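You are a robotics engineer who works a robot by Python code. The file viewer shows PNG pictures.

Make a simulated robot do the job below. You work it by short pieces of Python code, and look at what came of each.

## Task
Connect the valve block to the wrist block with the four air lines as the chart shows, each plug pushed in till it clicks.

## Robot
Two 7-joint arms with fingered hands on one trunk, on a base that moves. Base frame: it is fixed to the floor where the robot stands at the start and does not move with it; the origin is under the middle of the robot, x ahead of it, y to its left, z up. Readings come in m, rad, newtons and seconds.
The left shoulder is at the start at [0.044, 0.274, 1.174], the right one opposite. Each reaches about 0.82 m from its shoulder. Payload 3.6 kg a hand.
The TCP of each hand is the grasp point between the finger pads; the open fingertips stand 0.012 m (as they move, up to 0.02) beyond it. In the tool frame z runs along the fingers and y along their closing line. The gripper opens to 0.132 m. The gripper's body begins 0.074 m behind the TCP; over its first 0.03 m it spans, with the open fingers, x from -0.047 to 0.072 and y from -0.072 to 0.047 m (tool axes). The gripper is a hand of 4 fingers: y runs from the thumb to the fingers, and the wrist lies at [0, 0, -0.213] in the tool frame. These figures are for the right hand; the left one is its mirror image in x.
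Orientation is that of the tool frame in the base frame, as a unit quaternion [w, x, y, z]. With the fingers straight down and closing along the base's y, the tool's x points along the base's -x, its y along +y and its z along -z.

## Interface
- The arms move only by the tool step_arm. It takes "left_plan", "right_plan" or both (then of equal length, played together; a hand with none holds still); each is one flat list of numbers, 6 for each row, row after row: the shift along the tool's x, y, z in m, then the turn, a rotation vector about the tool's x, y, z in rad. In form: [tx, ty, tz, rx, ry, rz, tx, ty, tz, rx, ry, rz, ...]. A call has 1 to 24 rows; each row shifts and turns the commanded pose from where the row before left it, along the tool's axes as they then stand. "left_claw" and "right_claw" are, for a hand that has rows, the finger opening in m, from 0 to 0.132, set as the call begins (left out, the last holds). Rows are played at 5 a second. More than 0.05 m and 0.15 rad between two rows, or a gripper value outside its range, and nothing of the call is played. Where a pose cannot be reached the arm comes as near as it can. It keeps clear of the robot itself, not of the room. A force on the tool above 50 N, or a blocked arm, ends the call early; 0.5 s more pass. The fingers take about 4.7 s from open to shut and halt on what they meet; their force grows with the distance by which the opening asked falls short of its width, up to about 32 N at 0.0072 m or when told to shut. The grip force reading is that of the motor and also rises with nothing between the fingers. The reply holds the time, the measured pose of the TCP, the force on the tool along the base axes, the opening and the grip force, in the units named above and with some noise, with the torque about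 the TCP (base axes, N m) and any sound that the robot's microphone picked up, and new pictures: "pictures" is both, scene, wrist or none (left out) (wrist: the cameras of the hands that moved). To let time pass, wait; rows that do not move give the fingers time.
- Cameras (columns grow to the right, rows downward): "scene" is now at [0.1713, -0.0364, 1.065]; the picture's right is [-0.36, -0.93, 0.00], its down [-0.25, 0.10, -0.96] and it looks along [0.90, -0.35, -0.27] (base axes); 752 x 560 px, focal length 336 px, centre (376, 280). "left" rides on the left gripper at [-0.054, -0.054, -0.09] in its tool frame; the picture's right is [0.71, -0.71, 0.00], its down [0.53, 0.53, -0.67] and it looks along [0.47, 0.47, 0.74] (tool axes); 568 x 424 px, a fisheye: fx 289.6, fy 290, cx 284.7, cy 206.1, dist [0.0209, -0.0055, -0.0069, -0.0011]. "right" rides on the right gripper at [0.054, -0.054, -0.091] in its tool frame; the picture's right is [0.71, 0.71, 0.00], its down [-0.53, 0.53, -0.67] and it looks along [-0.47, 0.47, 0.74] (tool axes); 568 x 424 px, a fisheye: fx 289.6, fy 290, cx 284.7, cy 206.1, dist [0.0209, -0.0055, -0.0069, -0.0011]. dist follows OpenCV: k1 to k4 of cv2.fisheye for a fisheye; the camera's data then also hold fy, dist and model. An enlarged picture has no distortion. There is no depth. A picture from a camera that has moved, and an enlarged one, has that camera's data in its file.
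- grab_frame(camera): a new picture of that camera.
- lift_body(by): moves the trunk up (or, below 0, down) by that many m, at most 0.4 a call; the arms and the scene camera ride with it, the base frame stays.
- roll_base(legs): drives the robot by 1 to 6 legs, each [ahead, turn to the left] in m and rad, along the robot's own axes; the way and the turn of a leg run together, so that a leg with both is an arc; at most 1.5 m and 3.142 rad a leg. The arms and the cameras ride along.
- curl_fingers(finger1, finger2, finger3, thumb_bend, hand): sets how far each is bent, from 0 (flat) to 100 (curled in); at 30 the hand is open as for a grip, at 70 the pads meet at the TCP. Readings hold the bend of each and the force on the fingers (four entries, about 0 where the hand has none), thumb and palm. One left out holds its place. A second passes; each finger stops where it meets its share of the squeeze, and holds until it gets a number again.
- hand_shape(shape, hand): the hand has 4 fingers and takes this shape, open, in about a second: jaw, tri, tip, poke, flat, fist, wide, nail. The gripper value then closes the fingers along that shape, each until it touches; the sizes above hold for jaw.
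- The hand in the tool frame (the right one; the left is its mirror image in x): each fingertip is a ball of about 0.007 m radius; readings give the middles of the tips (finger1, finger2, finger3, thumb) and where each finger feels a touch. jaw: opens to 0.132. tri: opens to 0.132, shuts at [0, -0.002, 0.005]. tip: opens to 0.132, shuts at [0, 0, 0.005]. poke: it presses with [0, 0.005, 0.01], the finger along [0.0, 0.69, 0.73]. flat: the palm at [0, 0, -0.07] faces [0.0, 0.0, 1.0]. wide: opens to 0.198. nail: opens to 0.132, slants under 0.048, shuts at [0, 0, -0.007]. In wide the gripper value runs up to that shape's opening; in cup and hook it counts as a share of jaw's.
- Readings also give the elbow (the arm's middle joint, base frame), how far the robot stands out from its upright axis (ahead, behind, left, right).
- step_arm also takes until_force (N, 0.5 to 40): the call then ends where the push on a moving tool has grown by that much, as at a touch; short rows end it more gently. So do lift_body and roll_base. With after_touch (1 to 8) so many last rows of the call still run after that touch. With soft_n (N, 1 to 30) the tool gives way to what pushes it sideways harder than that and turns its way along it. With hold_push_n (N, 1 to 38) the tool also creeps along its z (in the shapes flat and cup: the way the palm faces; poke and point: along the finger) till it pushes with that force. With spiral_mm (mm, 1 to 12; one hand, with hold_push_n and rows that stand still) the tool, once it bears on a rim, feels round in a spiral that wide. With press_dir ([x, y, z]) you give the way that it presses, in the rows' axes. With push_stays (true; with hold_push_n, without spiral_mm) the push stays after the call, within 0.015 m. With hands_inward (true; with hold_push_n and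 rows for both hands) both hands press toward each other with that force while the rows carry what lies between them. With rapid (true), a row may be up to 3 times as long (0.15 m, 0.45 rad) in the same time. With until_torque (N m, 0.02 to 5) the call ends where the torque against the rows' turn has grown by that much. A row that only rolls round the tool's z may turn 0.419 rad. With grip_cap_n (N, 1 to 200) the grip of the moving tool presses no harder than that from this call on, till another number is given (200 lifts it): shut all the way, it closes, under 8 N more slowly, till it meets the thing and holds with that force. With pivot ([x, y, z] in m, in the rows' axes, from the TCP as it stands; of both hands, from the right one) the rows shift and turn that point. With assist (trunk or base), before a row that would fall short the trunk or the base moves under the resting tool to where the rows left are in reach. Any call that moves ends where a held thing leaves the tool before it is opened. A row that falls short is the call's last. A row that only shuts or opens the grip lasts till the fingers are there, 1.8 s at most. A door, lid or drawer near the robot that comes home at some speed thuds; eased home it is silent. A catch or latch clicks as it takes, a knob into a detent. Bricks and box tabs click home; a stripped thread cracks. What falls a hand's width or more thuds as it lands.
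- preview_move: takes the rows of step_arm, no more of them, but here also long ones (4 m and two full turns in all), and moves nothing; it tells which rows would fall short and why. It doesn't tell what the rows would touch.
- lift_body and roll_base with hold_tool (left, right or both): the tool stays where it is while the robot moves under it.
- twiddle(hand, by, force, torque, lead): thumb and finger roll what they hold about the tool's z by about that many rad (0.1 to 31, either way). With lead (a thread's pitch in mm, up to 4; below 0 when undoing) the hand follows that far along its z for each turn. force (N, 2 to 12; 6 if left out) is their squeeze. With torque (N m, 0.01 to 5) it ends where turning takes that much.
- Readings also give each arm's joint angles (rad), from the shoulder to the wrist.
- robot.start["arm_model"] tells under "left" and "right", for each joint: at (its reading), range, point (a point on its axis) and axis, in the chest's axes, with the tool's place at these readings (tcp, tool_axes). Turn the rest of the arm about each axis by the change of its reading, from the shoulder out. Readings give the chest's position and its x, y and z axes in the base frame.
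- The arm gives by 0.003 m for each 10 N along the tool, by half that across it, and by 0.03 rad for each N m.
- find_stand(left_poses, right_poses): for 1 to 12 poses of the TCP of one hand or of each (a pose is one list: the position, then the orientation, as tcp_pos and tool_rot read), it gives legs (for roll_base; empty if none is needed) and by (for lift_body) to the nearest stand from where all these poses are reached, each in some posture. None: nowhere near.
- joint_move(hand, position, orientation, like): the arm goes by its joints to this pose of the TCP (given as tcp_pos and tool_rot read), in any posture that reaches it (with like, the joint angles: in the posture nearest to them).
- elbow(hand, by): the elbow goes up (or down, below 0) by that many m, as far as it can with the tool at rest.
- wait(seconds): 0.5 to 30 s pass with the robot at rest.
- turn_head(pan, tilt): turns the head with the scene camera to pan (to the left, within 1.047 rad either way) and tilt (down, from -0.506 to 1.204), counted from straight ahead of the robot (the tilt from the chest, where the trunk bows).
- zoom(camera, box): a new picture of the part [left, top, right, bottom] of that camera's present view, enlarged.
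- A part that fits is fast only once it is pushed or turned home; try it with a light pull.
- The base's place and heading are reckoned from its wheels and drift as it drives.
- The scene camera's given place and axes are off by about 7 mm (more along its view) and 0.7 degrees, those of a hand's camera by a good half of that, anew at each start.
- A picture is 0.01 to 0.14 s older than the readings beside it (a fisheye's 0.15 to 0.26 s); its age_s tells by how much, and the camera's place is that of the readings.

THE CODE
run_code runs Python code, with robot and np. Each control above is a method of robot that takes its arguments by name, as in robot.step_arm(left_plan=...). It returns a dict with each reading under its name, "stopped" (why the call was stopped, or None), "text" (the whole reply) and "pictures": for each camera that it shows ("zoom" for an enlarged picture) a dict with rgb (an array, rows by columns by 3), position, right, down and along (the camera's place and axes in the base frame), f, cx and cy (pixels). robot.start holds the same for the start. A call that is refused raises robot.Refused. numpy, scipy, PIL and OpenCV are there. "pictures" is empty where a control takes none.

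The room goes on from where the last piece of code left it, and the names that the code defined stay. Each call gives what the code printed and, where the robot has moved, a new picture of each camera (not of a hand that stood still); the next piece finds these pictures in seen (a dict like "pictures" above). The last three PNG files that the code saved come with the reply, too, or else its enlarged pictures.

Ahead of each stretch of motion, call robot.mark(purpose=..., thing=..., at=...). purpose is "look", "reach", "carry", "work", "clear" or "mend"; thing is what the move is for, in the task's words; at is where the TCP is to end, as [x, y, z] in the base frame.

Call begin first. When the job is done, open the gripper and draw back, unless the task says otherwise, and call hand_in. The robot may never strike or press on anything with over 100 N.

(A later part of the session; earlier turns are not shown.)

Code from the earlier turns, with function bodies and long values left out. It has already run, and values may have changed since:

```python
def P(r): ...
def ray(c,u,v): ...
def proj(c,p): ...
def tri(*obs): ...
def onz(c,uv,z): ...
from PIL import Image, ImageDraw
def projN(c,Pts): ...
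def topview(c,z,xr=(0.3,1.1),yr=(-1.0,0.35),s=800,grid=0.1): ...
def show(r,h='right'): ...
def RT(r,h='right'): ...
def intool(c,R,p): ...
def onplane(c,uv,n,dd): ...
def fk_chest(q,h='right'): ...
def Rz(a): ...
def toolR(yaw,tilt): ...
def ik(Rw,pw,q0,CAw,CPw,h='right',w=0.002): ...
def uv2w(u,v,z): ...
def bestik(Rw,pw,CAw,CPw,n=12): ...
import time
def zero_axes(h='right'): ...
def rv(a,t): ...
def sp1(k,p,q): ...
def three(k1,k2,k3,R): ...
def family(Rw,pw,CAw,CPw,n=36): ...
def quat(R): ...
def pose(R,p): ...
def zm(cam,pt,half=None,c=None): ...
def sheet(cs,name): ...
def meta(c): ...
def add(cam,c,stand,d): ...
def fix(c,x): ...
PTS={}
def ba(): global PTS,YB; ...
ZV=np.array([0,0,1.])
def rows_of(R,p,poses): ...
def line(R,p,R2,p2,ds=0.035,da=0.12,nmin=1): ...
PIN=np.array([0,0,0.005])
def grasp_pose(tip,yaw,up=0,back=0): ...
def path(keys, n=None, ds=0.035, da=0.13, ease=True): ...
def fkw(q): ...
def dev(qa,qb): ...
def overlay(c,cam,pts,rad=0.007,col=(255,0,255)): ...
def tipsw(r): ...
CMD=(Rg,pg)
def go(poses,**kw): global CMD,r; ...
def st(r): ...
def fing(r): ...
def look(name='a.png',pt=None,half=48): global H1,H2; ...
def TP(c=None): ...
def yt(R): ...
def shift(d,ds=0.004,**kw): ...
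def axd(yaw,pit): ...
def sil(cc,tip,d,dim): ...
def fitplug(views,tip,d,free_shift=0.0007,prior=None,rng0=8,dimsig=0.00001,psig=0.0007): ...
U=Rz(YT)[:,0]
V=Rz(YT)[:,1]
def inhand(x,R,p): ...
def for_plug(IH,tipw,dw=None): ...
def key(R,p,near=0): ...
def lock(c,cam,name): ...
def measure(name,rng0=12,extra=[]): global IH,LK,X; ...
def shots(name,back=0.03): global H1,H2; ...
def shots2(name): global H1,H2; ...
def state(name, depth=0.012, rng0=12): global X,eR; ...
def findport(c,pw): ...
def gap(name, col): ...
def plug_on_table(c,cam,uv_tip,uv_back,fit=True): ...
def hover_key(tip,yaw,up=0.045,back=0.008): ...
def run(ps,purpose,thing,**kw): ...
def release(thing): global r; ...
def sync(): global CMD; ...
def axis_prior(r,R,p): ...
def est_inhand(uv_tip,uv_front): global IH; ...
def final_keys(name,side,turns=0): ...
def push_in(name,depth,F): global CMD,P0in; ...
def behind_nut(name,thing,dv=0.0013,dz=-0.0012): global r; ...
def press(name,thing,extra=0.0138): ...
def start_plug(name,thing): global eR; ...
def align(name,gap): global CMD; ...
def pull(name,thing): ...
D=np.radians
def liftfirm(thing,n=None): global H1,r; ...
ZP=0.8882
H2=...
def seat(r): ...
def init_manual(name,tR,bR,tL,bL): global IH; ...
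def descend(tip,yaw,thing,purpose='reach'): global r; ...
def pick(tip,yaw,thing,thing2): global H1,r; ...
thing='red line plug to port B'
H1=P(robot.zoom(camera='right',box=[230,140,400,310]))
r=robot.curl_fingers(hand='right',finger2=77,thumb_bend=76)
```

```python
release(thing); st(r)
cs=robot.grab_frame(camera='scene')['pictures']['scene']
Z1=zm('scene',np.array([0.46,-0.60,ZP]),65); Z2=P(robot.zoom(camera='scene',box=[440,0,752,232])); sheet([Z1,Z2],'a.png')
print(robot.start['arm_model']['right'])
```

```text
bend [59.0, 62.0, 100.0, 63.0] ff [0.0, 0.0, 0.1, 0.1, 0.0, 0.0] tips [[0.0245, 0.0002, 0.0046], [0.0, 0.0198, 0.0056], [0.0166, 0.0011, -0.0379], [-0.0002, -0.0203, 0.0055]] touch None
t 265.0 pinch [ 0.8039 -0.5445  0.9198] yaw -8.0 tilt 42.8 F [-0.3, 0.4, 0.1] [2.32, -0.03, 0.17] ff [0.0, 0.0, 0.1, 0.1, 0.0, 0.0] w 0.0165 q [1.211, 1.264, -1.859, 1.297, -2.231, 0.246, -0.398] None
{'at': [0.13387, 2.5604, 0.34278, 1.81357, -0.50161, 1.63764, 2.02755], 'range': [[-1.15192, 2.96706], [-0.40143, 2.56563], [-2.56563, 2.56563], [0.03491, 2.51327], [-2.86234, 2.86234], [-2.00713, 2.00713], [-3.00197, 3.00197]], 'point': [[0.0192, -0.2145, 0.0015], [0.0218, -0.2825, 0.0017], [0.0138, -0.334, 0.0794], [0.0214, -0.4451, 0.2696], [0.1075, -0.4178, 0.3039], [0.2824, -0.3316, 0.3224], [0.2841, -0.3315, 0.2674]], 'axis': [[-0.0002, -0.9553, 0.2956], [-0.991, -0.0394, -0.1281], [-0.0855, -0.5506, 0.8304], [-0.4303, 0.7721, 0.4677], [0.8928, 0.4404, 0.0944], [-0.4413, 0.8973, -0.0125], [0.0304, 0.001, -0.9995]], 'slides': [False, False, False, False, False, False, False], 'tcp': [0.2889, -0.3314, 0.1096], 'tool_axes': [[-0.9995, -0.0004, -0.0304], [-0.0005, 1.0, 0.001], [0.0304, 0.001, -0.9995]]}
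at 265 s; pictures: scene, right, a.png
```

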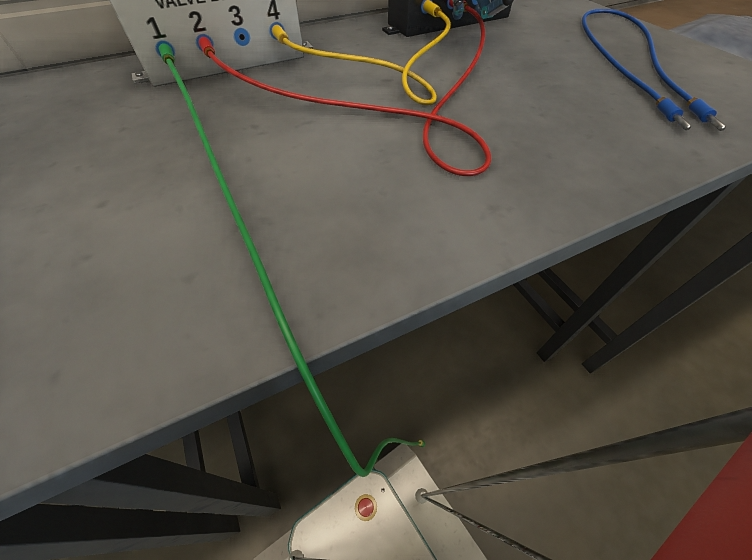

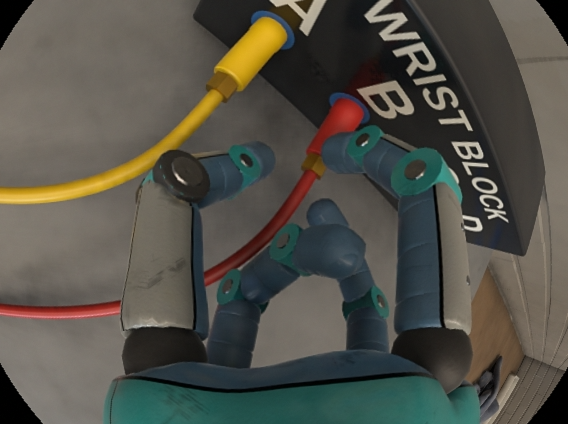

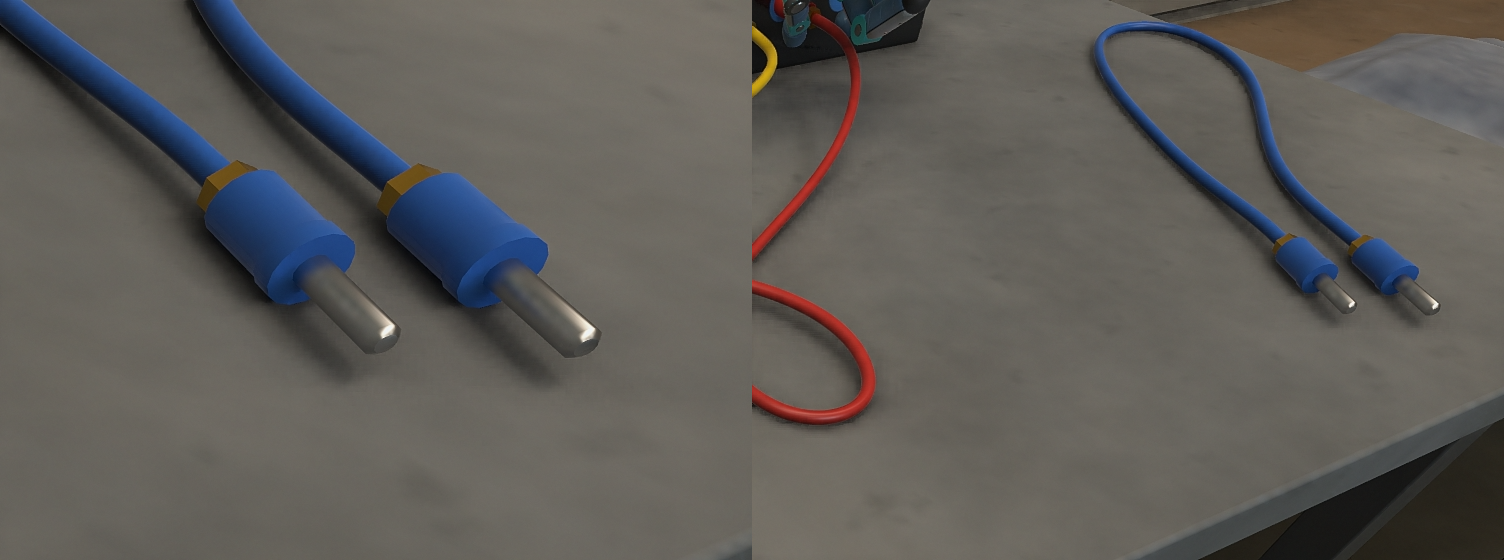

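```python
bL,yL=plug_on_table(Z1,'scene',(387,341),(222,178)); bR,yR=plug_on_table(Z1,'scene',(587,345),(402,182))
tv=topview(fix(cs,'scene'),0.885,xr=(0.3,1.0),yr=(-1.05,0.15),s=900); tv.save('a.png')
CAw=np.array(r['chest axes']).T; CPw=np.array(r['chest position'])
def fam(k,show=4):
    R=toolR(k[3],k[4]); f=family(R,np.array(k[:3])-R@PIN,CAw,CPw)
    for sg in(1,-1):
        g=[x for x in f if x[1][5]*sg>0 and x[2][2]>0.98 and x[3][1]<-0.3]; g.sort(key=lambda x:x[2][2])
        print(np.round(k[:3],2),round(np.degrees(k[3])),'q6 sign',sg,len(g))
        for x in g[::max(1,len(g)//show)]: print('    mg %.2f'%x[0],x[1].round(2),x[2].round(2))
gk=np.r_[bL-0.05*Rz(yL)[:,0],yL,D(39)]
for k in [gk,[0.5,-0.5,0.91,D(90),D(39)],[0.6,-0.35,0.92,D(45),D(39)],[0.83,-0.2,0.92,D(-8),D(39)]]: fam(k)
```

```text
tip [ 0.4471 -0.5635  0.8882] yaw 145.7 len 0.0664
tip [ 0.4235 -0.5956  0.8882] yaw 146.2 len 0.0661
[ 0.49 -0.59  0.89] 146 q6 sign 1 15
    mg 0.02 [0.98 0.49 1.75 0.82 1.72 1.99 0.92] [ 0.47 -0.42  1.11]
    mg 0.06 [ 0.51  1.14 -0.57  0.82 -1.63  1.95  1.82] [ 0.35 -0.55  1.14]
    mg 0.23 [1.23 0.61 2.34 0.82 1.09 1.71 0.97] [ 0.49 -0.43  1.17]
    mg 0.27 [ 0.76  1.26 -1.26  0.82 -1.16  1.74  1.78] [ 0.37 -0.55  1.19]
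    mg 0.44 [ 1.11  1.24 -2.03  0.82 -0.69  1.57  1.65] [ 0.4  -0.54  1.22]
[ 0.49 -0.59  0.89] 146 q6 sign -1 15
    mg 0.02 [ 0.98  0.49  1.75  0.82 -1.42 -1.99 -2.22] [ 0.47 -0.42  1.11]
    mg 0.06 [ 0.51  1.14 -0.57  0.82  1.52 -1.95 -1.32] [ 0.35 -0.55  1.14]
    mg 0.23 [ 1.23  0.61  2.34  0.82 -2.05 -1.71 -2.17] [ 0.49 -0.43  1.17]
    mg 0.27 [ 0.76  1.26 -1.26  0.82  1.98 -1.74 -1.36] [ 0.37 -0.55  1.19]
    mg 0.41 [ 1.11  1.24 -2.03  0.82  2.45 -1.57 -1.49] [ 0.4  -0.54  1.22]
[ 0.5  -0.5   0.91] 90 q6 sign 1 15
    mg 0.01 [-0.02  0.76  0.46  1.49 -1.74  2.    2.97] [ 0.24 -0.51  1.04]
    mg 0.04 [-0.15  1.09  0.13  1.49 -1.37  1.63  2.97] [ 0.22 -0.56  1.11]
    mg 0.11 [1.33 0.42 2.24 1.49 1.63 1.89 1.39] [ 0.52 -0.37  1.18]
    mg 0.26 [ 0.03  1.53 -0.56  1.49 -0.83  1.2   2.75] [ 0.25 -0.59  1.23]
    mg 0.47 [ 0.77  1.66 -1.53  1.49 -0.49  1.05  2.53] [ 0.29 -0.59  1.28]
[ 0.5  -0.5   0.91] 90 q6 sign -1 14
    mg 0.01 [-0.02  0.76  0.46  1.49  1.4  -2.   -0.17] [ 0.24 -0.51  1.04]
    mg 0.37 [-0.15  1.09  0.13  1.49  1.77 -1.63 -0.17] [ 0.22 -0.56  1.11]
    mg 0.11 [ 1.33  0.42  2.24  1.49 -1.51 -1.89 -1.75] [ 0.52 -0.37  1.18]
    mg 0.55 [ 0.03  1.53 -0.56  1.49  2.31 -1.2  -0.4 ] [ 0.25 -0.59  1.23]
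    mg 0.21 [ 0.77  1.66 -1.53  1.49  2.66 -1.05 -0.61] [ 0.29 -0.59  1.28]
[ 0.6  -0.35  0.92] 45 q6 sign 1 10
    mg 0.46 [-0.07  0.55  0.21  2.05 -2.1   1.47 -2.2 ] [ 0.23 -0.45  0.99]
    mg 0.46 [-0.1   0.83  0.02  2.05 -1.97  1.19 -2.06] [ 0.23 -0.51  1.04]
    mg 0.46 [-0.07  1.12 -0.2   2.05 -1.86  0.9  -1.94] [ 0.24 -0.56  1.11]
    mg 0.46 [ 0.11  1.39 -0.55  2.05 -1.78  0.6  -1.83] [ 0.27 -0.59  1.18]
    mg 0.46 [ 0.72  1.57 -1.32  2.05 -1.73  0.3  -1.7 ] [ 0.31 -0.58  1.26]
[ 0.6  -0.35  0.92] 45 q6 sign -1 11
    mg 0.46 [-0.07  0.55  0.21  2.05  1.04 -1.47  0.94] [ 0.23 -0.45  0.99]
    mg 0.46 [-0.1   0.83  0.02  2.05  1.17 -1.19  1.08] [ 0.23 -0.51  1.04]
    mg 0.46 [-0.07  1.12 -0.2   2.05  1.28 -0.9   1.2 ] [ 0.24 -0.56  1.11]
    mg 0.46 [ 0.11  1.39 -0.55  2.05  1.36 -0.6   1.31] [ 0.27 -0.59  1.18]
    mg 0.46 [ 0.72  1.57 -1.32  2.05  1.41 -0.3   1.44] [ 0.31 -0.58  1.26]
    mg 0.00 [ 1.58  1.49 -2.33  2.05 -0.27 -0.02 -3.  ] [ 0.36 -0.56  1.32]
[ 0.83 -0.2   0.92] -8 q6 sign 1 10
    mg 0.04 [ 0.83  0.44 -0.73  1.34 -2.82  1.27 -0.63] [ 0.47 -0.36  1.07]
    mg 0.23 [ 0.99  0.57 -1.04  1.34 -2.63  1.18 -0.41] [ 0.49 -0.38  1.12]
    mg 0.41 [ 1.2   0.64 -1.38  1.34 -2.45  1.06 -0.2 ] [ 0.51 -0.39  1.17]
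    mg 0.57 [ 1.42  0.64 -1.74  1.34 -2.29  0.9  -0.01] [ 0.52 -0.37  1.23]
    mg 0.48 [ 1.63  0.57 -2.08  1.34 -2.16  0.72  0.18] [ 0.53 -0.34  1.27]
[ 0.83 -0.2   0.92] -8 q6 sign -1 10
    mg 0.57 [ 0.68  0.17 -0.3   1.34  0.01 -1.33  2.17] [ 0.44 -0.3   1.02]
    mg 0.60 [ 0.76  0.35 -0.58  1.34  0.22 -1.3   2.4 ] [ 0.46 -0.34  1.05]
    mg 0.38 [ 0.9   0.51 -0.88  1.34  0.42 -1.23  2.62] [ 0.48 -0.38  1.09]
    mg 0.17 [ 1.09  0.61 -1.21  1.34  0.6  -1.12  2.84] [ 0.5  -0.39  1.15]
    mg 0.04 [ 1.63  0.57 -2.08  1.34  0.99 -0.72 -2.96] [ 0.53 -0.34  1.27]
at 265 s; pictures: a.png
```

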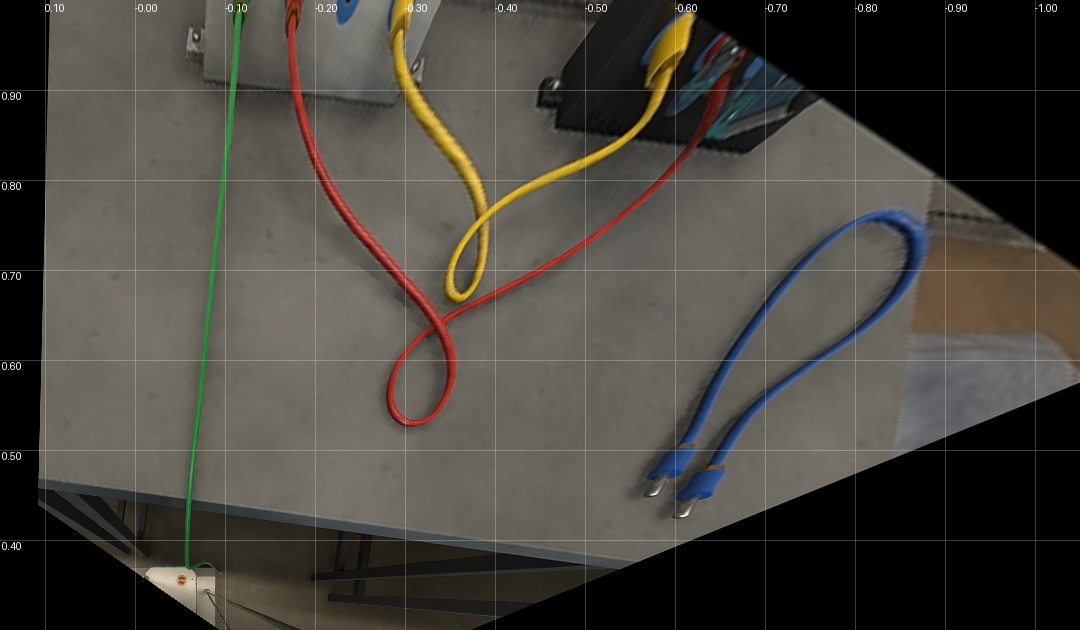

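```python
def kp(k): R=toolR(k[3],k[4]); return R,np.array(k[:3])-R@PIN
def prev(keys):
    ps=[kp(k) for k in keys]; t=robot.preview_move(right_plan=rows_of(*CMD,ps))['text']; print(t[:900])
k0=key(*CMD); T39=D(39)
gL=bL-0.05*Rz(yL)[:,0]
reach=[np.r_[k0[:3]-0.02*U+0.05*ZV,k0[3],k0[4]],[0.72,-0.58,0.99,D(-50),T39],[0.64,-0.62,0.99,D(-100),T39],[0.56,-0.63,0.98,D(-150),T39],[0.51,-0.61,0.95,D(-195),T39],np.r_[gL,yL-2*np.pi,T39]]
for carry in ([[0.48,-0.54,0.92,D(120-360),T39],[0.5,-0.47,0.93,D(95-360),T39],[0.55,-0.39,0.94,D(70-360),T39],[0.6,-0.33,0.94,D(50-360),T39],[0.67,-0.26,0.94,D(30-360),T39],[0.75,-0.21,0.94,D(10-360),T39],[0.84,-0.2,0.922,D(-8-360),T39]],
              [[0.5,-0.56,0.92,D(120-360),T39],[0.54,-0.55,0.93,D(95-360),T39],[0.59,-0.55,0.93,D(70-360),T39],[0.64,-0.56,0.93,D(50-360),T39],[0.69,-0.57,0.93,D(30-360),T39],[0.74,-0.59,0.93,D(10-360),T39],[0.79,-0.597,0.922,D(-8-360),T39]]):
    prev(reach+carry)
for k in [[0.79,-0.597,0.922,D(-8),D(43)],[0.79,-0.597,0.922,D(-8),D(33)],[0.785,-0.647,0.922,D(-8),D(43)],[0.785,-0.647,0.922,D(-8),D(33)]]: fam(k)
```

```text
every row is in reach
right fingertips at the last pose, as now bent (base frame): [[0.859, -0.202, 0.936], [0.838, -0.219, 0.92], [0.826, -0.198, 0.964], [0.843, -0.18, 0.92]]
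every row is in reach
right fingertips at the last pose, as now bent (base frame): [[0.809, -0.599, 0.937], [0.788, -0.617, 0.92], [0.776, -0.595, 0.965], [0.793, -0.577, 0.921]]
[ 0.79 -0.6   0.92] -8 q6 sign 1 20
    mg 0.11 [ 0.55  0.46  0.61  1.13 -2.75  1.15 -2.03] [ 0.4  -0.42  1.03]
    mg 0.51 [ 0.43  0.8   0.04  1.13 -2.35  0.94 -1.66] [ 0.36 -0.5   1.07]
    mg 0.16 [ 1.18  0.22  1.83  1.13  2.67  1.12 -2.84] [ 0.51 -0.32  1.13]
    mg 1.10 [ 0.93  1.28 -1.39  1.13 -1.7   0.34 -1.19] [ 0.39 -0.55  1.22]
[ 0.79 -0.6   0.92] -8 q6 sign -1 28
    mg 0.85 [ 0.55  0.46  0.61  1.13  0.39 -1.15  1.11] [ 0.4  -0.42  1.03]
    mg 0.64 [ 0.83  0.24  1.2   1.13 -0.04 -1.22  0.7 ] [ 0.46 -0.35  1.06]
    mg 1.10 [ 0.49  1.06 -0.45  1.13  1.06 -0.71  1.72] [ 0.36 -0.54  1.13]
    mg 0.28 [ 1.42  0.35  2.28  1.13 -0.77 -0.95  0.03] [ 0.53 -0.34  1.2 ]
[ 0.79 -0.6   0.92] -8 q6 sign 1 25
    mg 0.02 [ 0.67  0.52  0.57  0.98 -2.84  1.28 -1.99] [ 0.43 -0.43  1.06]
    mg 0.64 [ 0.58  0.9  -0.18  0.98 -2.22  1.04 -1.62] [ 0.39 -0.51  1.11]
    mg 0.95 [ 0.72  1.11 -0.74  0.98 -1.85  0.82 -1.48] [ 0.39 -0.53  1.16]
    mg 0.95 [ 1.04  1.22 -1.46  0.98 -1.41  0.56 -1.46] [ 0.41 -0.53  1.22]
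    mg 0.14 [ 1.49  1.1  -2.42  0.98 -0.3   0.3  -1.99] [ 0.45 -0.5   1.28]
[ 0.79 -0.6   0.92] -8 q6 sign -1 29
    mg 0.72 [ 0.67  0.52  0.57  0.98  0.3  -1.28  1.15] [ 0.43 -0.43  1.06]
    mg 0.71 [ 0.91  0.32  1.17  0.98 -0.22 -1.3   0.8 ] [ 0.48 -0.37  1.09]
    mg 0.95 [ 0.65  1.05 -0.54  0.98  1.17 -0.9   1.63] [ 0.39 -0.53  1.14]
    mg 0.31 [ 1.43  0.4   2.26  0.98 -1.09 -0.94  0.3 ] [ 0.53 -0.35  1.21]
    mg 0.02 [ 1.49  1.1  -2.42  0.98  2.84 -0.3   1.15] [ 0.45 -0.5   1.28]
[ 0.78 -0.65  0.92] -8 q6 sign 1 22
    mg 0.13 [ 0.63  0.54  0.73  0.92 -2.74  1.11 -2.2 ] [ 0.42 -0.44  1.06]
    mg 0.59 [ 0.49  0.81  0.14  0.92 -2.27  0.92 -1.9 ] [ 0.38 -0.5   1.08]
    mg 0.15 [ 1.1   0.38  1.77  0.92  2.71  1.1  -2.8 ] [ 0.5  -0.38  1.13]
    mg 0.89 [ 0.72  1.21 -0.98  0.92 -1.5   0.47 -1.67] [ 0.38 -0.55  1.18]
    mg 0.32 [ 1.32  1.19 -2.24  0.92  0.21  0.21 -2.64] [ 0.43 -0.52  1.25]
[ 0.78 -0.65  0.92] -8 q6 sign -1 28
    mg 0.89 [ 0.63  0.54  0.73  0.92  0.41 -1.11  0.95] [ 0.42 -0.44  1.06]
    mg 0.89 [ 0.49  0.81  0.14  0.92  0.87 -0.92  1.25] [ 0.38 -0.5   1.08]
    mg 0.79 [ 1.1   0.38  1.77  0.92 -0.43 -1.1   0.34] [ 0.5  -0.38  1.13]
    mg 0.89 [ 0.84  1.24 -1.22  0.92  1.82 -0.39  1.44] [ 0.38 -0.55  1.2 ]
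[ 0.78 -0.65  0.92] -8 q6 sign 1 25
    mg 0.01 [ 0.75  0.62  0.67  0.73 -2.85  1.2  -2.14] [ 0.44 -0.45  1.1 ]
    mg 0.12 [ 1.01  0.47  1.43  0.73  2.75  1.18 -2.48] [ 0.48 -0.41  1.13]
    mg 0.35 [ 1.19  0.49  1.89  0.73  2.33  1.07 -2.65] [ 0.5  -0.4   1.16]
    mg 0.22 [ 1.35  0.58  2.34  0.73  1.91  0.91 -2.77] [ 0.51 -0.41  1.2 ]
    mg 0.12 [ 1.38  1.07 -2.45  0.73  0.04  0.46 -2.3 ] [ 0.45 -0.5   1.25]
[ 0.78 -0.65  0.92] -8 q6 sign -1 27
    mg 0.70 [ 0.75  0.62  0.67  0.73  0.29 -1.2   1.  ] [ 0.44 -0.45  1.1 ]
    mg 0.70 [ 0.9   0.51  1.12  0.73 -0.12 -1.22  0.8 ] [ 0.47 -0.42  1.11]
    mg 0.70 [ 1.07  0.47  1.58  0.73 -0.53 -1.15  0.6 ] [ 0.49 -0.4   1.14]
    mg 0.53 [ 1.25  0.51  2.04  0.73 -0.95 -1.02  0.44] [ 0.51 -0.4   1.18]
    mg 0.07 [ 1.39  0.63  2.49  0.73 -1.38 -0.85  0.34] [ 0.51 -0.42  1.21]
at 265 s; pictures: scene
```

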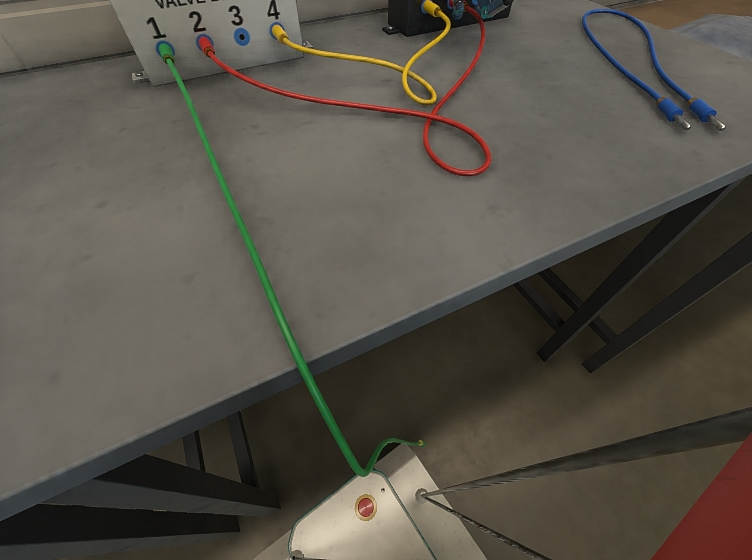

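```python
cl=robot.grab_frame(camera='left')['pictures']['left']; Z=zm('left',np.array([0.66,-0.3,0.9]),95); cz=fix(Z,'left')
im=Image.fromarray(Z['rgb']); dr=ImageDraw.Draw(im)
for p_ in ([0.63,-0.33],[0.53,-0.29],[0.79,-0.2]):
    for z in(0.881,0.90,0.92,0.94):
        u=proj(cz,np.r_[p_,z]); dr.line([u[0]-4,u[1],u[0]+4,u[1]],fill=(0,255,255))
sheet([im.rotate(180),Image.fromarray(cl['rgb']).rotate(180)],'a.png')
```

```text
at 265 s; pictures: a.png
```

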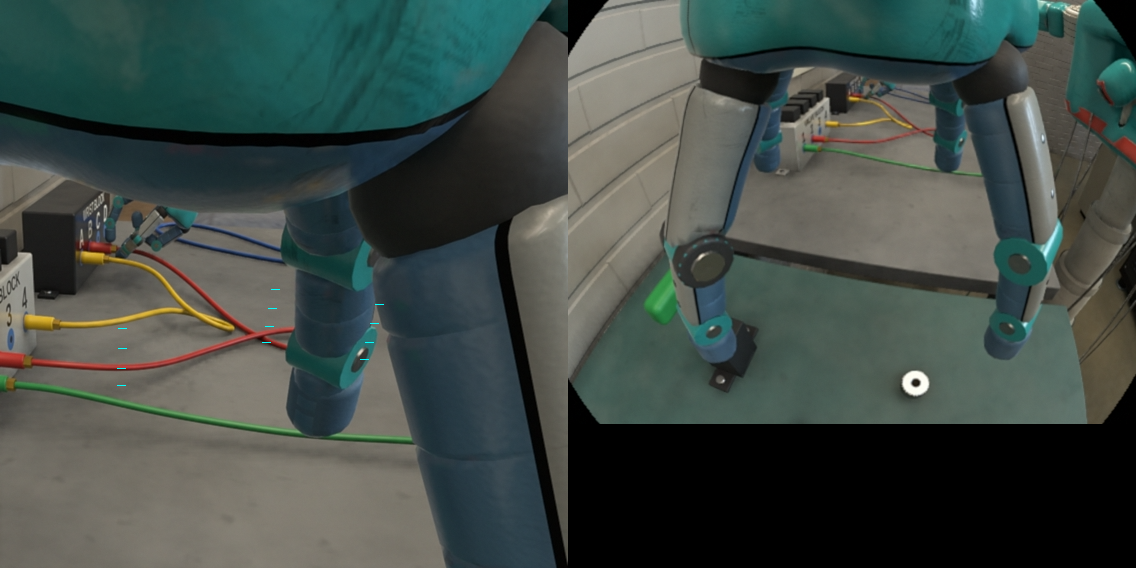

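```python
sync(); k0=key(*CMD); yLw=yL-2*np.pi; TILT=D(39)
keys=[k0,np.r_[k0[:3]-0.022*U+0.045*ZV,k0[3]-0.05,k0[4]],[0.72,-0.575,0.985,D(-50),T39],[0.64,-0.61,0.985,D(-105),T39],[0.55,-0.615,0.97,D(-165),T39],hover_key(bL,yLw)]
ps=path(keys,n=24,ds=0.025,da=0.17)
run(ps,'reach','blue line, first plug'); time.sleep(0.3)
H1=zm('right',bL-0.033*Rz(yL)[:,0],80); sheet([H1],'a.png')
```

```text
24 [0.026 0.178] every row is in reach
["right joints allow a turn about the tool's z of: [1.222, -4.887]"]
t 270.1 pinch [ 0.4944 -0.596   0.9322] yaw 145.7 tilt 39.1 F [-0.4, -0.3, -0.1]  ff [0.0, 0.0, 0.1, 0.0, 0.0, 0.0] w 0.0165 q [0.935, 1.391, -1.55, 0.96, -0.988, 1.696, 1.785] None
at 270 s; pictures: scene, right, a.png
```

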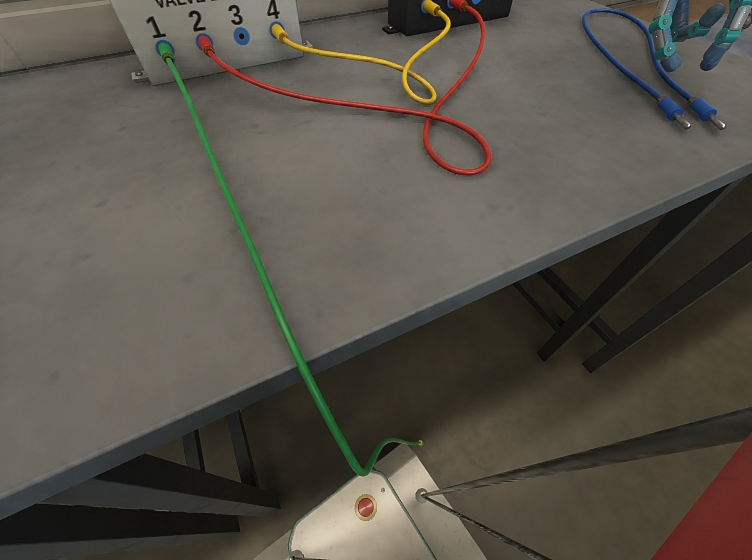

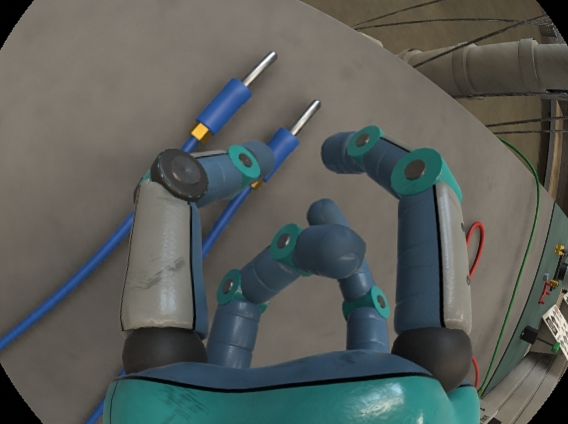

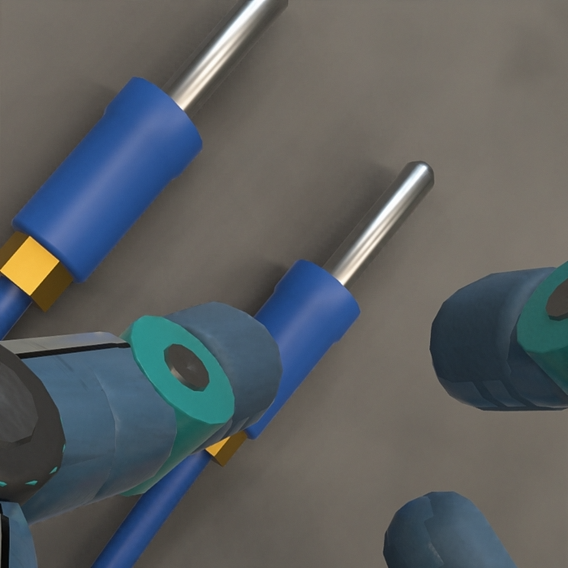

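```python
tipw,yw=plug_on_table(H1,'right',(424,168),(208,455))
g=tipw-0.05*Rz(yw)[:,0]
def carry3(k0):
    return [k0,[0.492,-0.54,0.918,D(122-360),T39],[0.52,-0.47,0.932,D(95-360),T39],[0.57,-0.39,0.938,D(68-360),T39],[0.66,-0.29,0.938,D(42-360),T39],[0.75,-0.222,0.938,D(16-360),T39],[0.815,-0.20,0.93,D(-5-360),T39],[0.84,-0.2,0.922,D(-8-360),T39]]
ps=path(carry3(np.r_[g[:2],0.896,yw-2*np.pi,T39]),n=24,ds=0.03,da=0.13); print(robot.preview_move(right_plan=rows_of(*CMD,ps))['text'])
q=np.array(r['right_joint angles'])
for R_,p_ in ps:
    q,e,el=ik(R_,p_,q,CAw,CPw); print(q.round(2),round(e,4),el.round(2))
GZ=P(robot.zoom(camera='right',box=[380,0,568,188])); sheet([GZ],'a.png')
```

```text
tip [ 0.4479 -0.5611  0.8882] yaw 143.1 len 0.0656
every row is in reach
right fingertips at the last pose, as now bent (base frame): [[0.859, -0.202, 0.936], [0.838, -0.22, 0.92], [0.826, -0.198, 0.964], [0.842, -0.18, 0.92]]
[ 0.86  1.36 -1.54  0.95 -0.93  1.61  1.83] 0.0 [ 0.38 -0.56  1.22]
[ 0.85  1.4  -1.53  1.02 -0.88  1.58  1.93] 0.0 [ 0.37 -0.57  1.23]
[ 0.84  1.47 -1.52  1.13 -0.8   1.51  2.06] 0.0 [ 0.35 -0.57  1.25]
[ 0.83  1.53 -1.52  1.24 -0.74  1.43  2.19] 0.0 [ 0.34 -0.58  1.26]
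[ 0.83  1.57 -1.51  1.35 -0.68  1.34  2.31] 0.0 [ 0.33 -0.58  1.27]
[ 0.82  1.61 -1.51  1.44 -0.63  1.23  2.43] 0.0 [ 0.32 -0.58  1.28]
[ 0.82  1.65 -1.51  1.54 -0.58  1.12  2.55] 0.0 [ 0.31 -0.58  1.28]
[ 0.82  1.68 -1.51  1.64 -0.56  0.99  2.68] 0.0 [ 0.31 -0.59  1.29]
[ 0.84  1.69 -1.52  1.73 -0.55  0.85  2.81] 0.0 [ 0.3  -0.59  1.3 ]
[ 0.91  1.7  -1.59  1.82 -0.55  0.69  2.95] 0.0 [ 0.31 -0.58  1.3 ]
[ 1.34  1.65 -2.08  1.9  -0.39  0.48  2.95] 0.0001 [ 0.33 -0.57  1.32]
[ 1.51  1.58 -2.28  1.96 -0.24  0.3   2.95] 0.0 [ 0.36 -0.56  1.33]
[ 1.57  1.5  -2.33  1.99 -0.1   0.16  2.95] 0.0 [ 0.38 -0.55  1.34]
[ 1.58  1.42 -2.31  2.02  0.04  0.02  2.95] 0.0 [ 0.4  -0.54  1.33]
[ 1.57  1.35 -2.25  2.03  0.17 -0.11  2.95] 0.0 [ 0.42 -0.53  1.33]
[ 1.53  1.28 -2.16  2.02  0.31 -0.25  2.95] 0.0 [ 0.44 -0.52  1.32]
[ 1.48  1.21 -2.04  2.    0.42 -0.39  2.95] 0.0 [ 0.46 -0.51  1.3 ]
[ 1.41  1.13 -1.9   1.95  0.53 -0.54  2.95] 0.0 [ 0.47 -0.49  1.28]
[ 1.33  1.04 -1.75  1.88  0.6  -0.7   2.95] 0.0 [ 0.49 -0.48  1.26]
[ 1.25  0.95 -1.6   1.8   0.64 -0.85  2.95] 0.0 [ 0.5  -0.46  1.23]
[ 1.17  0.85 -1.45  1.7   0.64 -1.    2.95] 0.0 [ 0.5  -0.44  1.2 ]
[ 1.13  0.74 -1.35  1.56  0.62 -1.1   2.95] 0.0 [ 0.51 -0.42  1.18]
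[ 1.14  0.68 -1.34  1.44  0.63 -1.09  2.95] 0.0 [ 0.52 -0.4   1.17]
[ 1.14  0.65 -1.34  1.38  0.64 -1.08  2.93] 0.0 [ 0.52 -0.39  1.17]
at 270 s; pictures: scene, a.png
```

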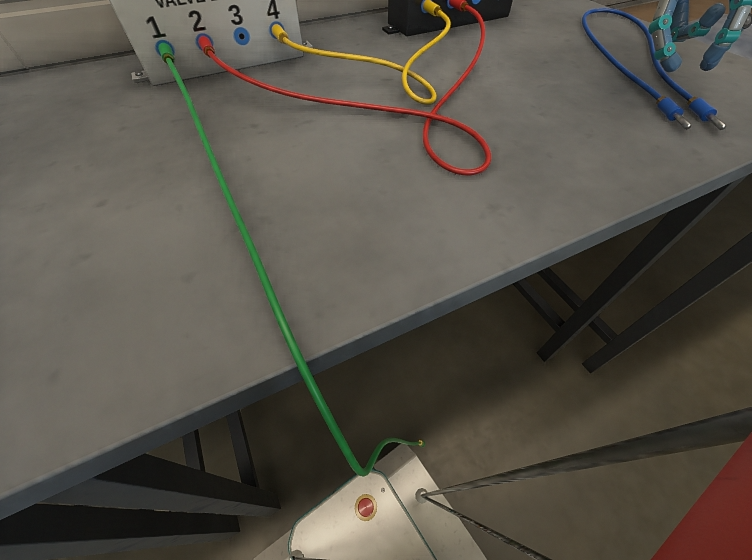

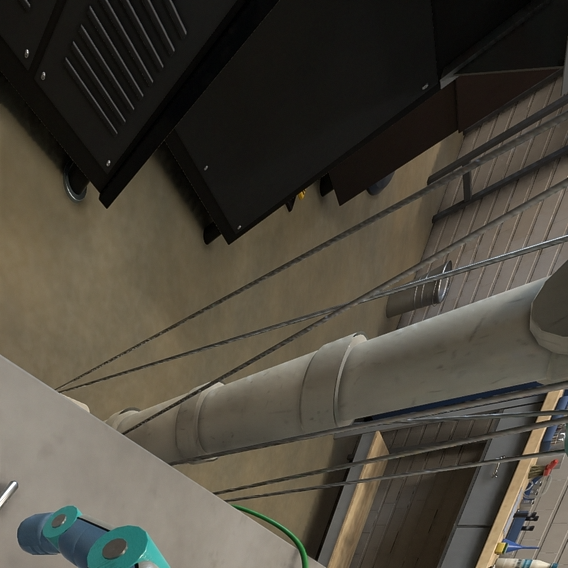

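```python
def descend2(tip,yaw,thing,roll=-1.5,purpose='reach'):
    sync(); off=CMD[1]-TP()[1]; off[2]=0; dd=Rz(yaw)[:,0]
    Rg=rv(dd,D(roll))@toolR(yaw,D(39)); pg=tip+off-0.0495*dd-Rg@PIN
    G1=(Rg,pg+0.022*ZV); G2=(Rg,pg+0.005*ZV); G3=(Rg,pg+0.001*ZV)
    ok=run(line(*CMD,*G1,ds=0.009)+line(*G1,*G2,ds=0.006)+line(*G2,*G3,ds=0.0022),purpose,thing,until_force=5)
    time.sleep(0.2); R,p=TP(); print('z',p+R@PIN); fing(r); return ok and not r['stopped']
descend2(tipw,yw,'blue line, first plug')
H1=P(robot.zoom(camera='right',box=[220,55,400,235])); sheet([H1],'a.png')
```

```text
8 [0.008 0.019] every row is in reach
["right joints allow a turn about the tool's z of: [1.222, -4.712]"]
t 272.6 pinch [ 0.4867 -0.5901  0.889 ] yaw 143.3 tilt 39.2 F [-0.8, 1.5, 0.8]  ff [0.0, 0.1, 0.0, 0.1, 0.6, 0.0] w 0.0169 q [0.843, 1.333, -1.539, 0.902, -0.935, 1.618, 1.752] None
z [ 0.4877 -0.5906  0.8889]
bend [59.0, 62.0, 100.0, 62.0] ff [0.0, 0.1, 0.0, 0.1, 0.6, 0.0] tips [[0.0245, 0.0002, 0.0046], [0.0, 0.0198, 0.0056], [0.0166, 0.0011, -0.0379], [-0.0002, -0.0203, 0.0055]] touch [None, None, None, [-0.0036, -0.0211, 0.012]]
at 273 s; pictures: scene, right, a.png
```

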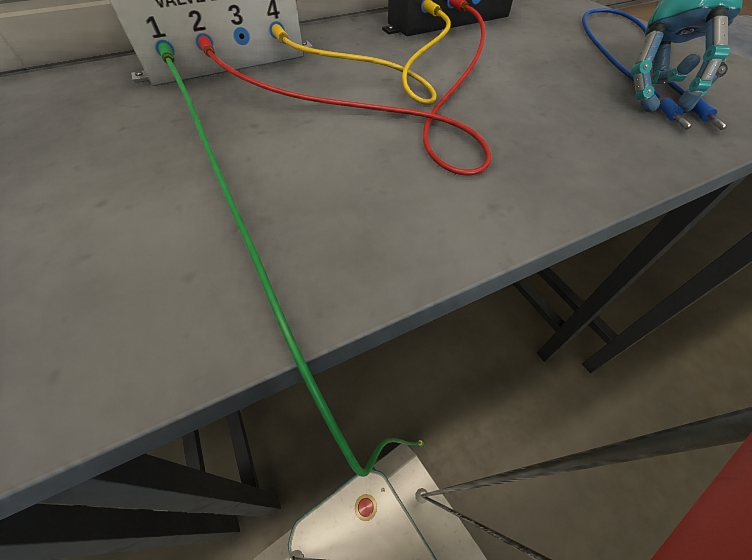

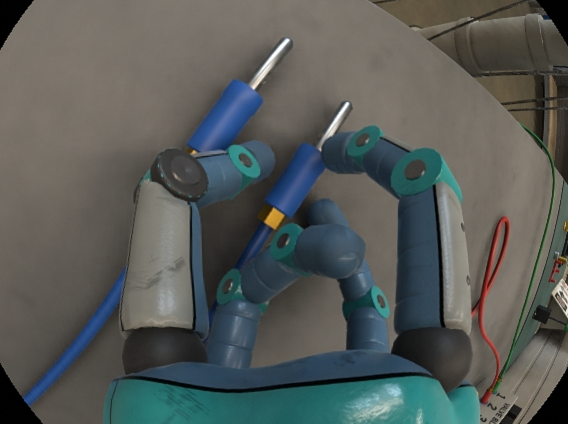

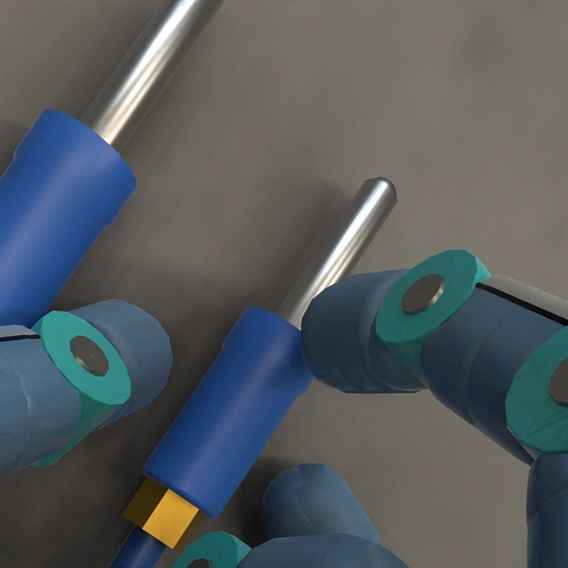

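```python
def pinch_lift(thing2):
    global r,H1
    r=robot.curl_fingers(hand='right',finger2=67.4,thumb_bend=67.4); fing(r); seat(r); ff=r['right_finger forces']
    if min(ff[1],ff[4])>1.5:
        robot.mark(purpose='carry',thing=thing2,at=(CMD[1]+0.007*ZV).tolist())
        shift([0,0,0.0075],ds=0.0025); st(r); fing(r); seat(r); ff=r['right_finger forces']
        if 0.6<min(ff[1],ff[4])<3.6:
            r=robot.curl_fingers(hand='right',finger2=69,thumb_bend=69); fing(r); seat(r)
    time.sleep(0.3); H1=P(robot.zoom(camera='right',box=[220,55,400,235])); sheet([H1],'a.png')
thing='blue line plug to port 3'; pinch_lift(thing)
```

```text
bend [59.0, 67.0, 100.0, 69.0] ff [0.0, 6.3, 0.0, 0.0, 8.9, 0.0] tips [[0.0245, 0.0002, 0.0046], [0.0003, 0.0122, 0.0057], [0.0166, 0.0011, -0.0379], [-0.0001, -0.0109, 0.0073]] touch [None, [0.0003, 0.0082, 0.0056], None, [-0.0017, -0.0083, 0.0084]]
contact angles below the tips [1.0, 33.0]
["right joints allow a turn about the tool's z of: [1.222, -4.712]"]
t 274.7 pinch [ 0.4876 -0.5897  0.8966] yaw 143.3 tilt 39.1 F [0.6, 0.9, -0.4]  ff [0.0, 5.3, 0.1, 0.0, 5.5, 0.1] w 0.0134 q [0.853, 1.356, -1.538, 0.934, -0.937, 1.62, 1.766] None
bend [59.0, 69.0, 100.0, 69.0] ff [0.0, 5.3, 0.1, 0.0, 5.5, 0.1] tips [[0.0245, 0.0002, 0.0046], [-0.0002, 0.0099, 0.0031], [0.0166, 0.0011, -0.0379], [-0.0007, -0.0132, 0.008]] touch [None, [-0.0003, 0.006, 0.0061], None, [-0.0006, -0.0083, 0.0065]]
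contact angles below the tips [31.0, -15.0]
at 275 s; pictures: scene, right, a.png
```

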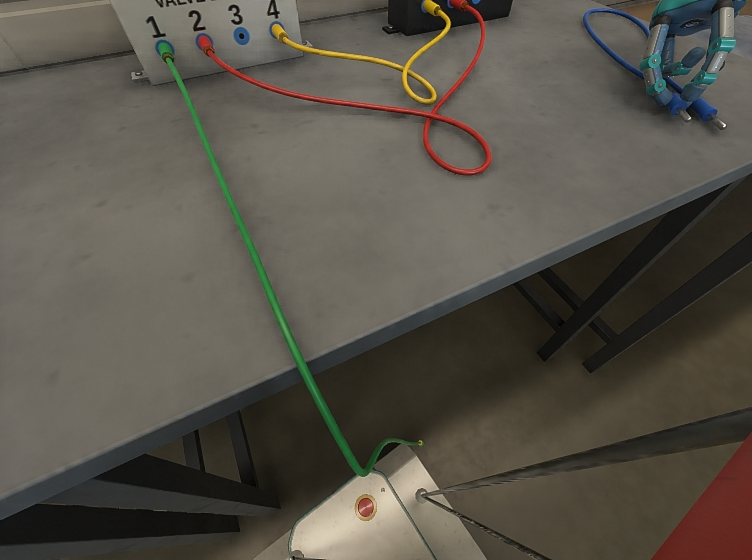

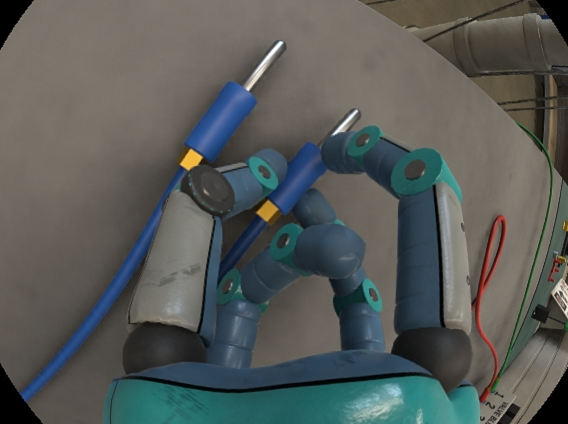

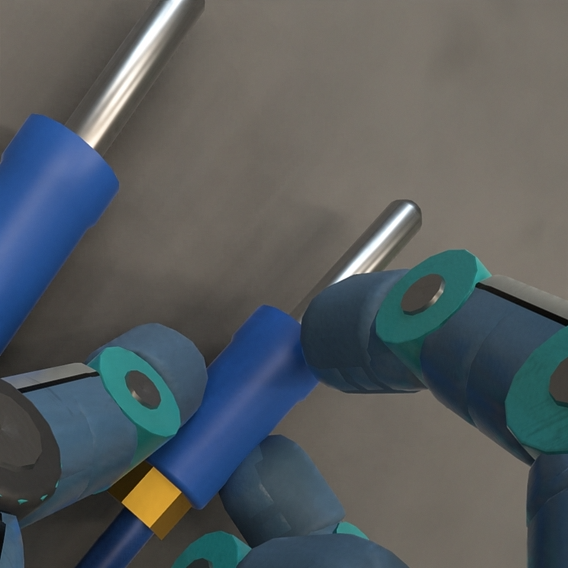

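```python
ims=est_inhand((411,208),(295,327))
sync(); k0=key(*CMD,near=D(-217)); fk=final_keys('3',-0.3,turns=-1); print(k0,fk)
ks=carry3(k0)[:6]+[fk[0]-[0,0,0.008,0,0],fk[1]]
PS=path(ks,n=40,ds=0.03,da=0.13)
run(PS[:20],'carry',thing); fing(r); seat(r); time.sleep(0.3); H1=P(robot.zoom(camera='right',box=[220,55,400,235])); sheet(ims+[H1],'a.png')
```

```text
in hand yaw -8.5 pitch 7.4, tip 48.6 mm ahead (array([0.0373, 0.0054, 0.0373]), array([0.7821, 0.1484, 0.6053]))
[ 0.4881 -0.5909  0.8963 -3.7812  0.6813] [array([ 0.8167, -0.2012,  0.9449, -6.2729,  0.6586]), array([ 0.839 , -0.2006,  0.9229, -6.2729,  0.6586])]
20 [0.017 0.074] every row is in reach
["right joints allow a turn about the tool's z of: [0.349, -6.283]"]
t 279.1 pinch [ 0.5831 -0.3704  0.9378] yaw 62.9 tilt 39.0 F [-0.4, -0.7, -0.7]  ff [0.0, 5.3, 0.1, 0.0, 5.3, 0.0] w 0.0134 q [1.471, 1.614, -2.222, 1.962, -0.346, 0.342, 3.023] None
bend [59.0, 69.0, 100.0, 69.0] ff [0.0, 5.3, 0.1, 0.0, 5.3, 0.0] tips [[0.0245, 0.0002, 0.0046], [-0.0002, 0.0099, 0.0031], [0.0166, 0.0011, -0.0379], [-0.0007, -0.0132, 0.008]] touch [None, [-0.0001, 0.0062, 0.0062], None, [-0.0003, -0.0075, 0.0066]]
contact angles below the tips [29.0, -13.0]
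at 280 s; pictures: scene, right, a.png
```

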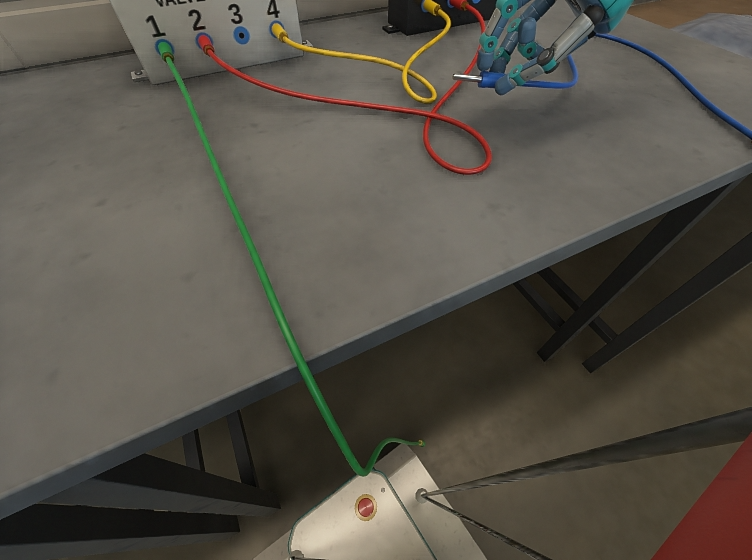

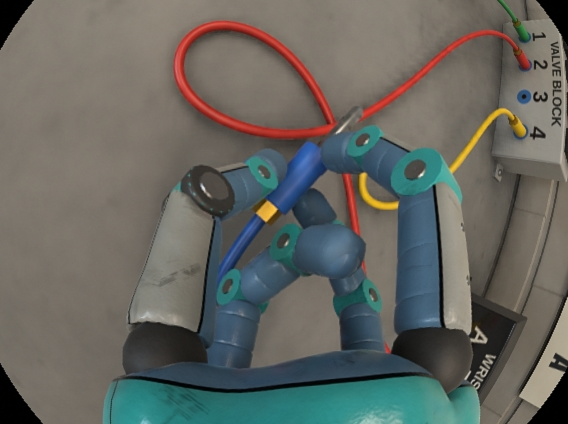

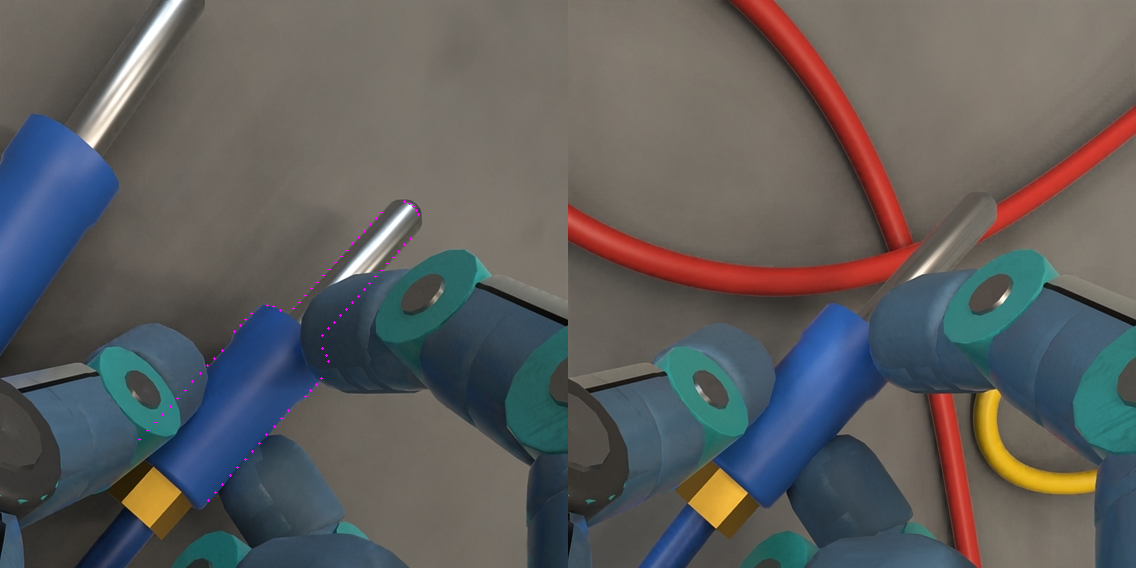

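```python
robot.mark(purpose='look',thing='blue line, free plug',at=CMD[1].tolist())
rr=robot.turn_head(pan=-0.85,tilt=0.85); cs=rr['pictures']['scene']
Z1=zm('scene',np.array([0.42,-0.60,ZP]),110); tv=topview(fix(cs,'scene'),0.885,xr=(0.25,1.0),yr=(-1.0,0.0),s=750); sheet([Z1,tv],'a.png')
```

```text
at 281 s; pictures: scene, a.png
```

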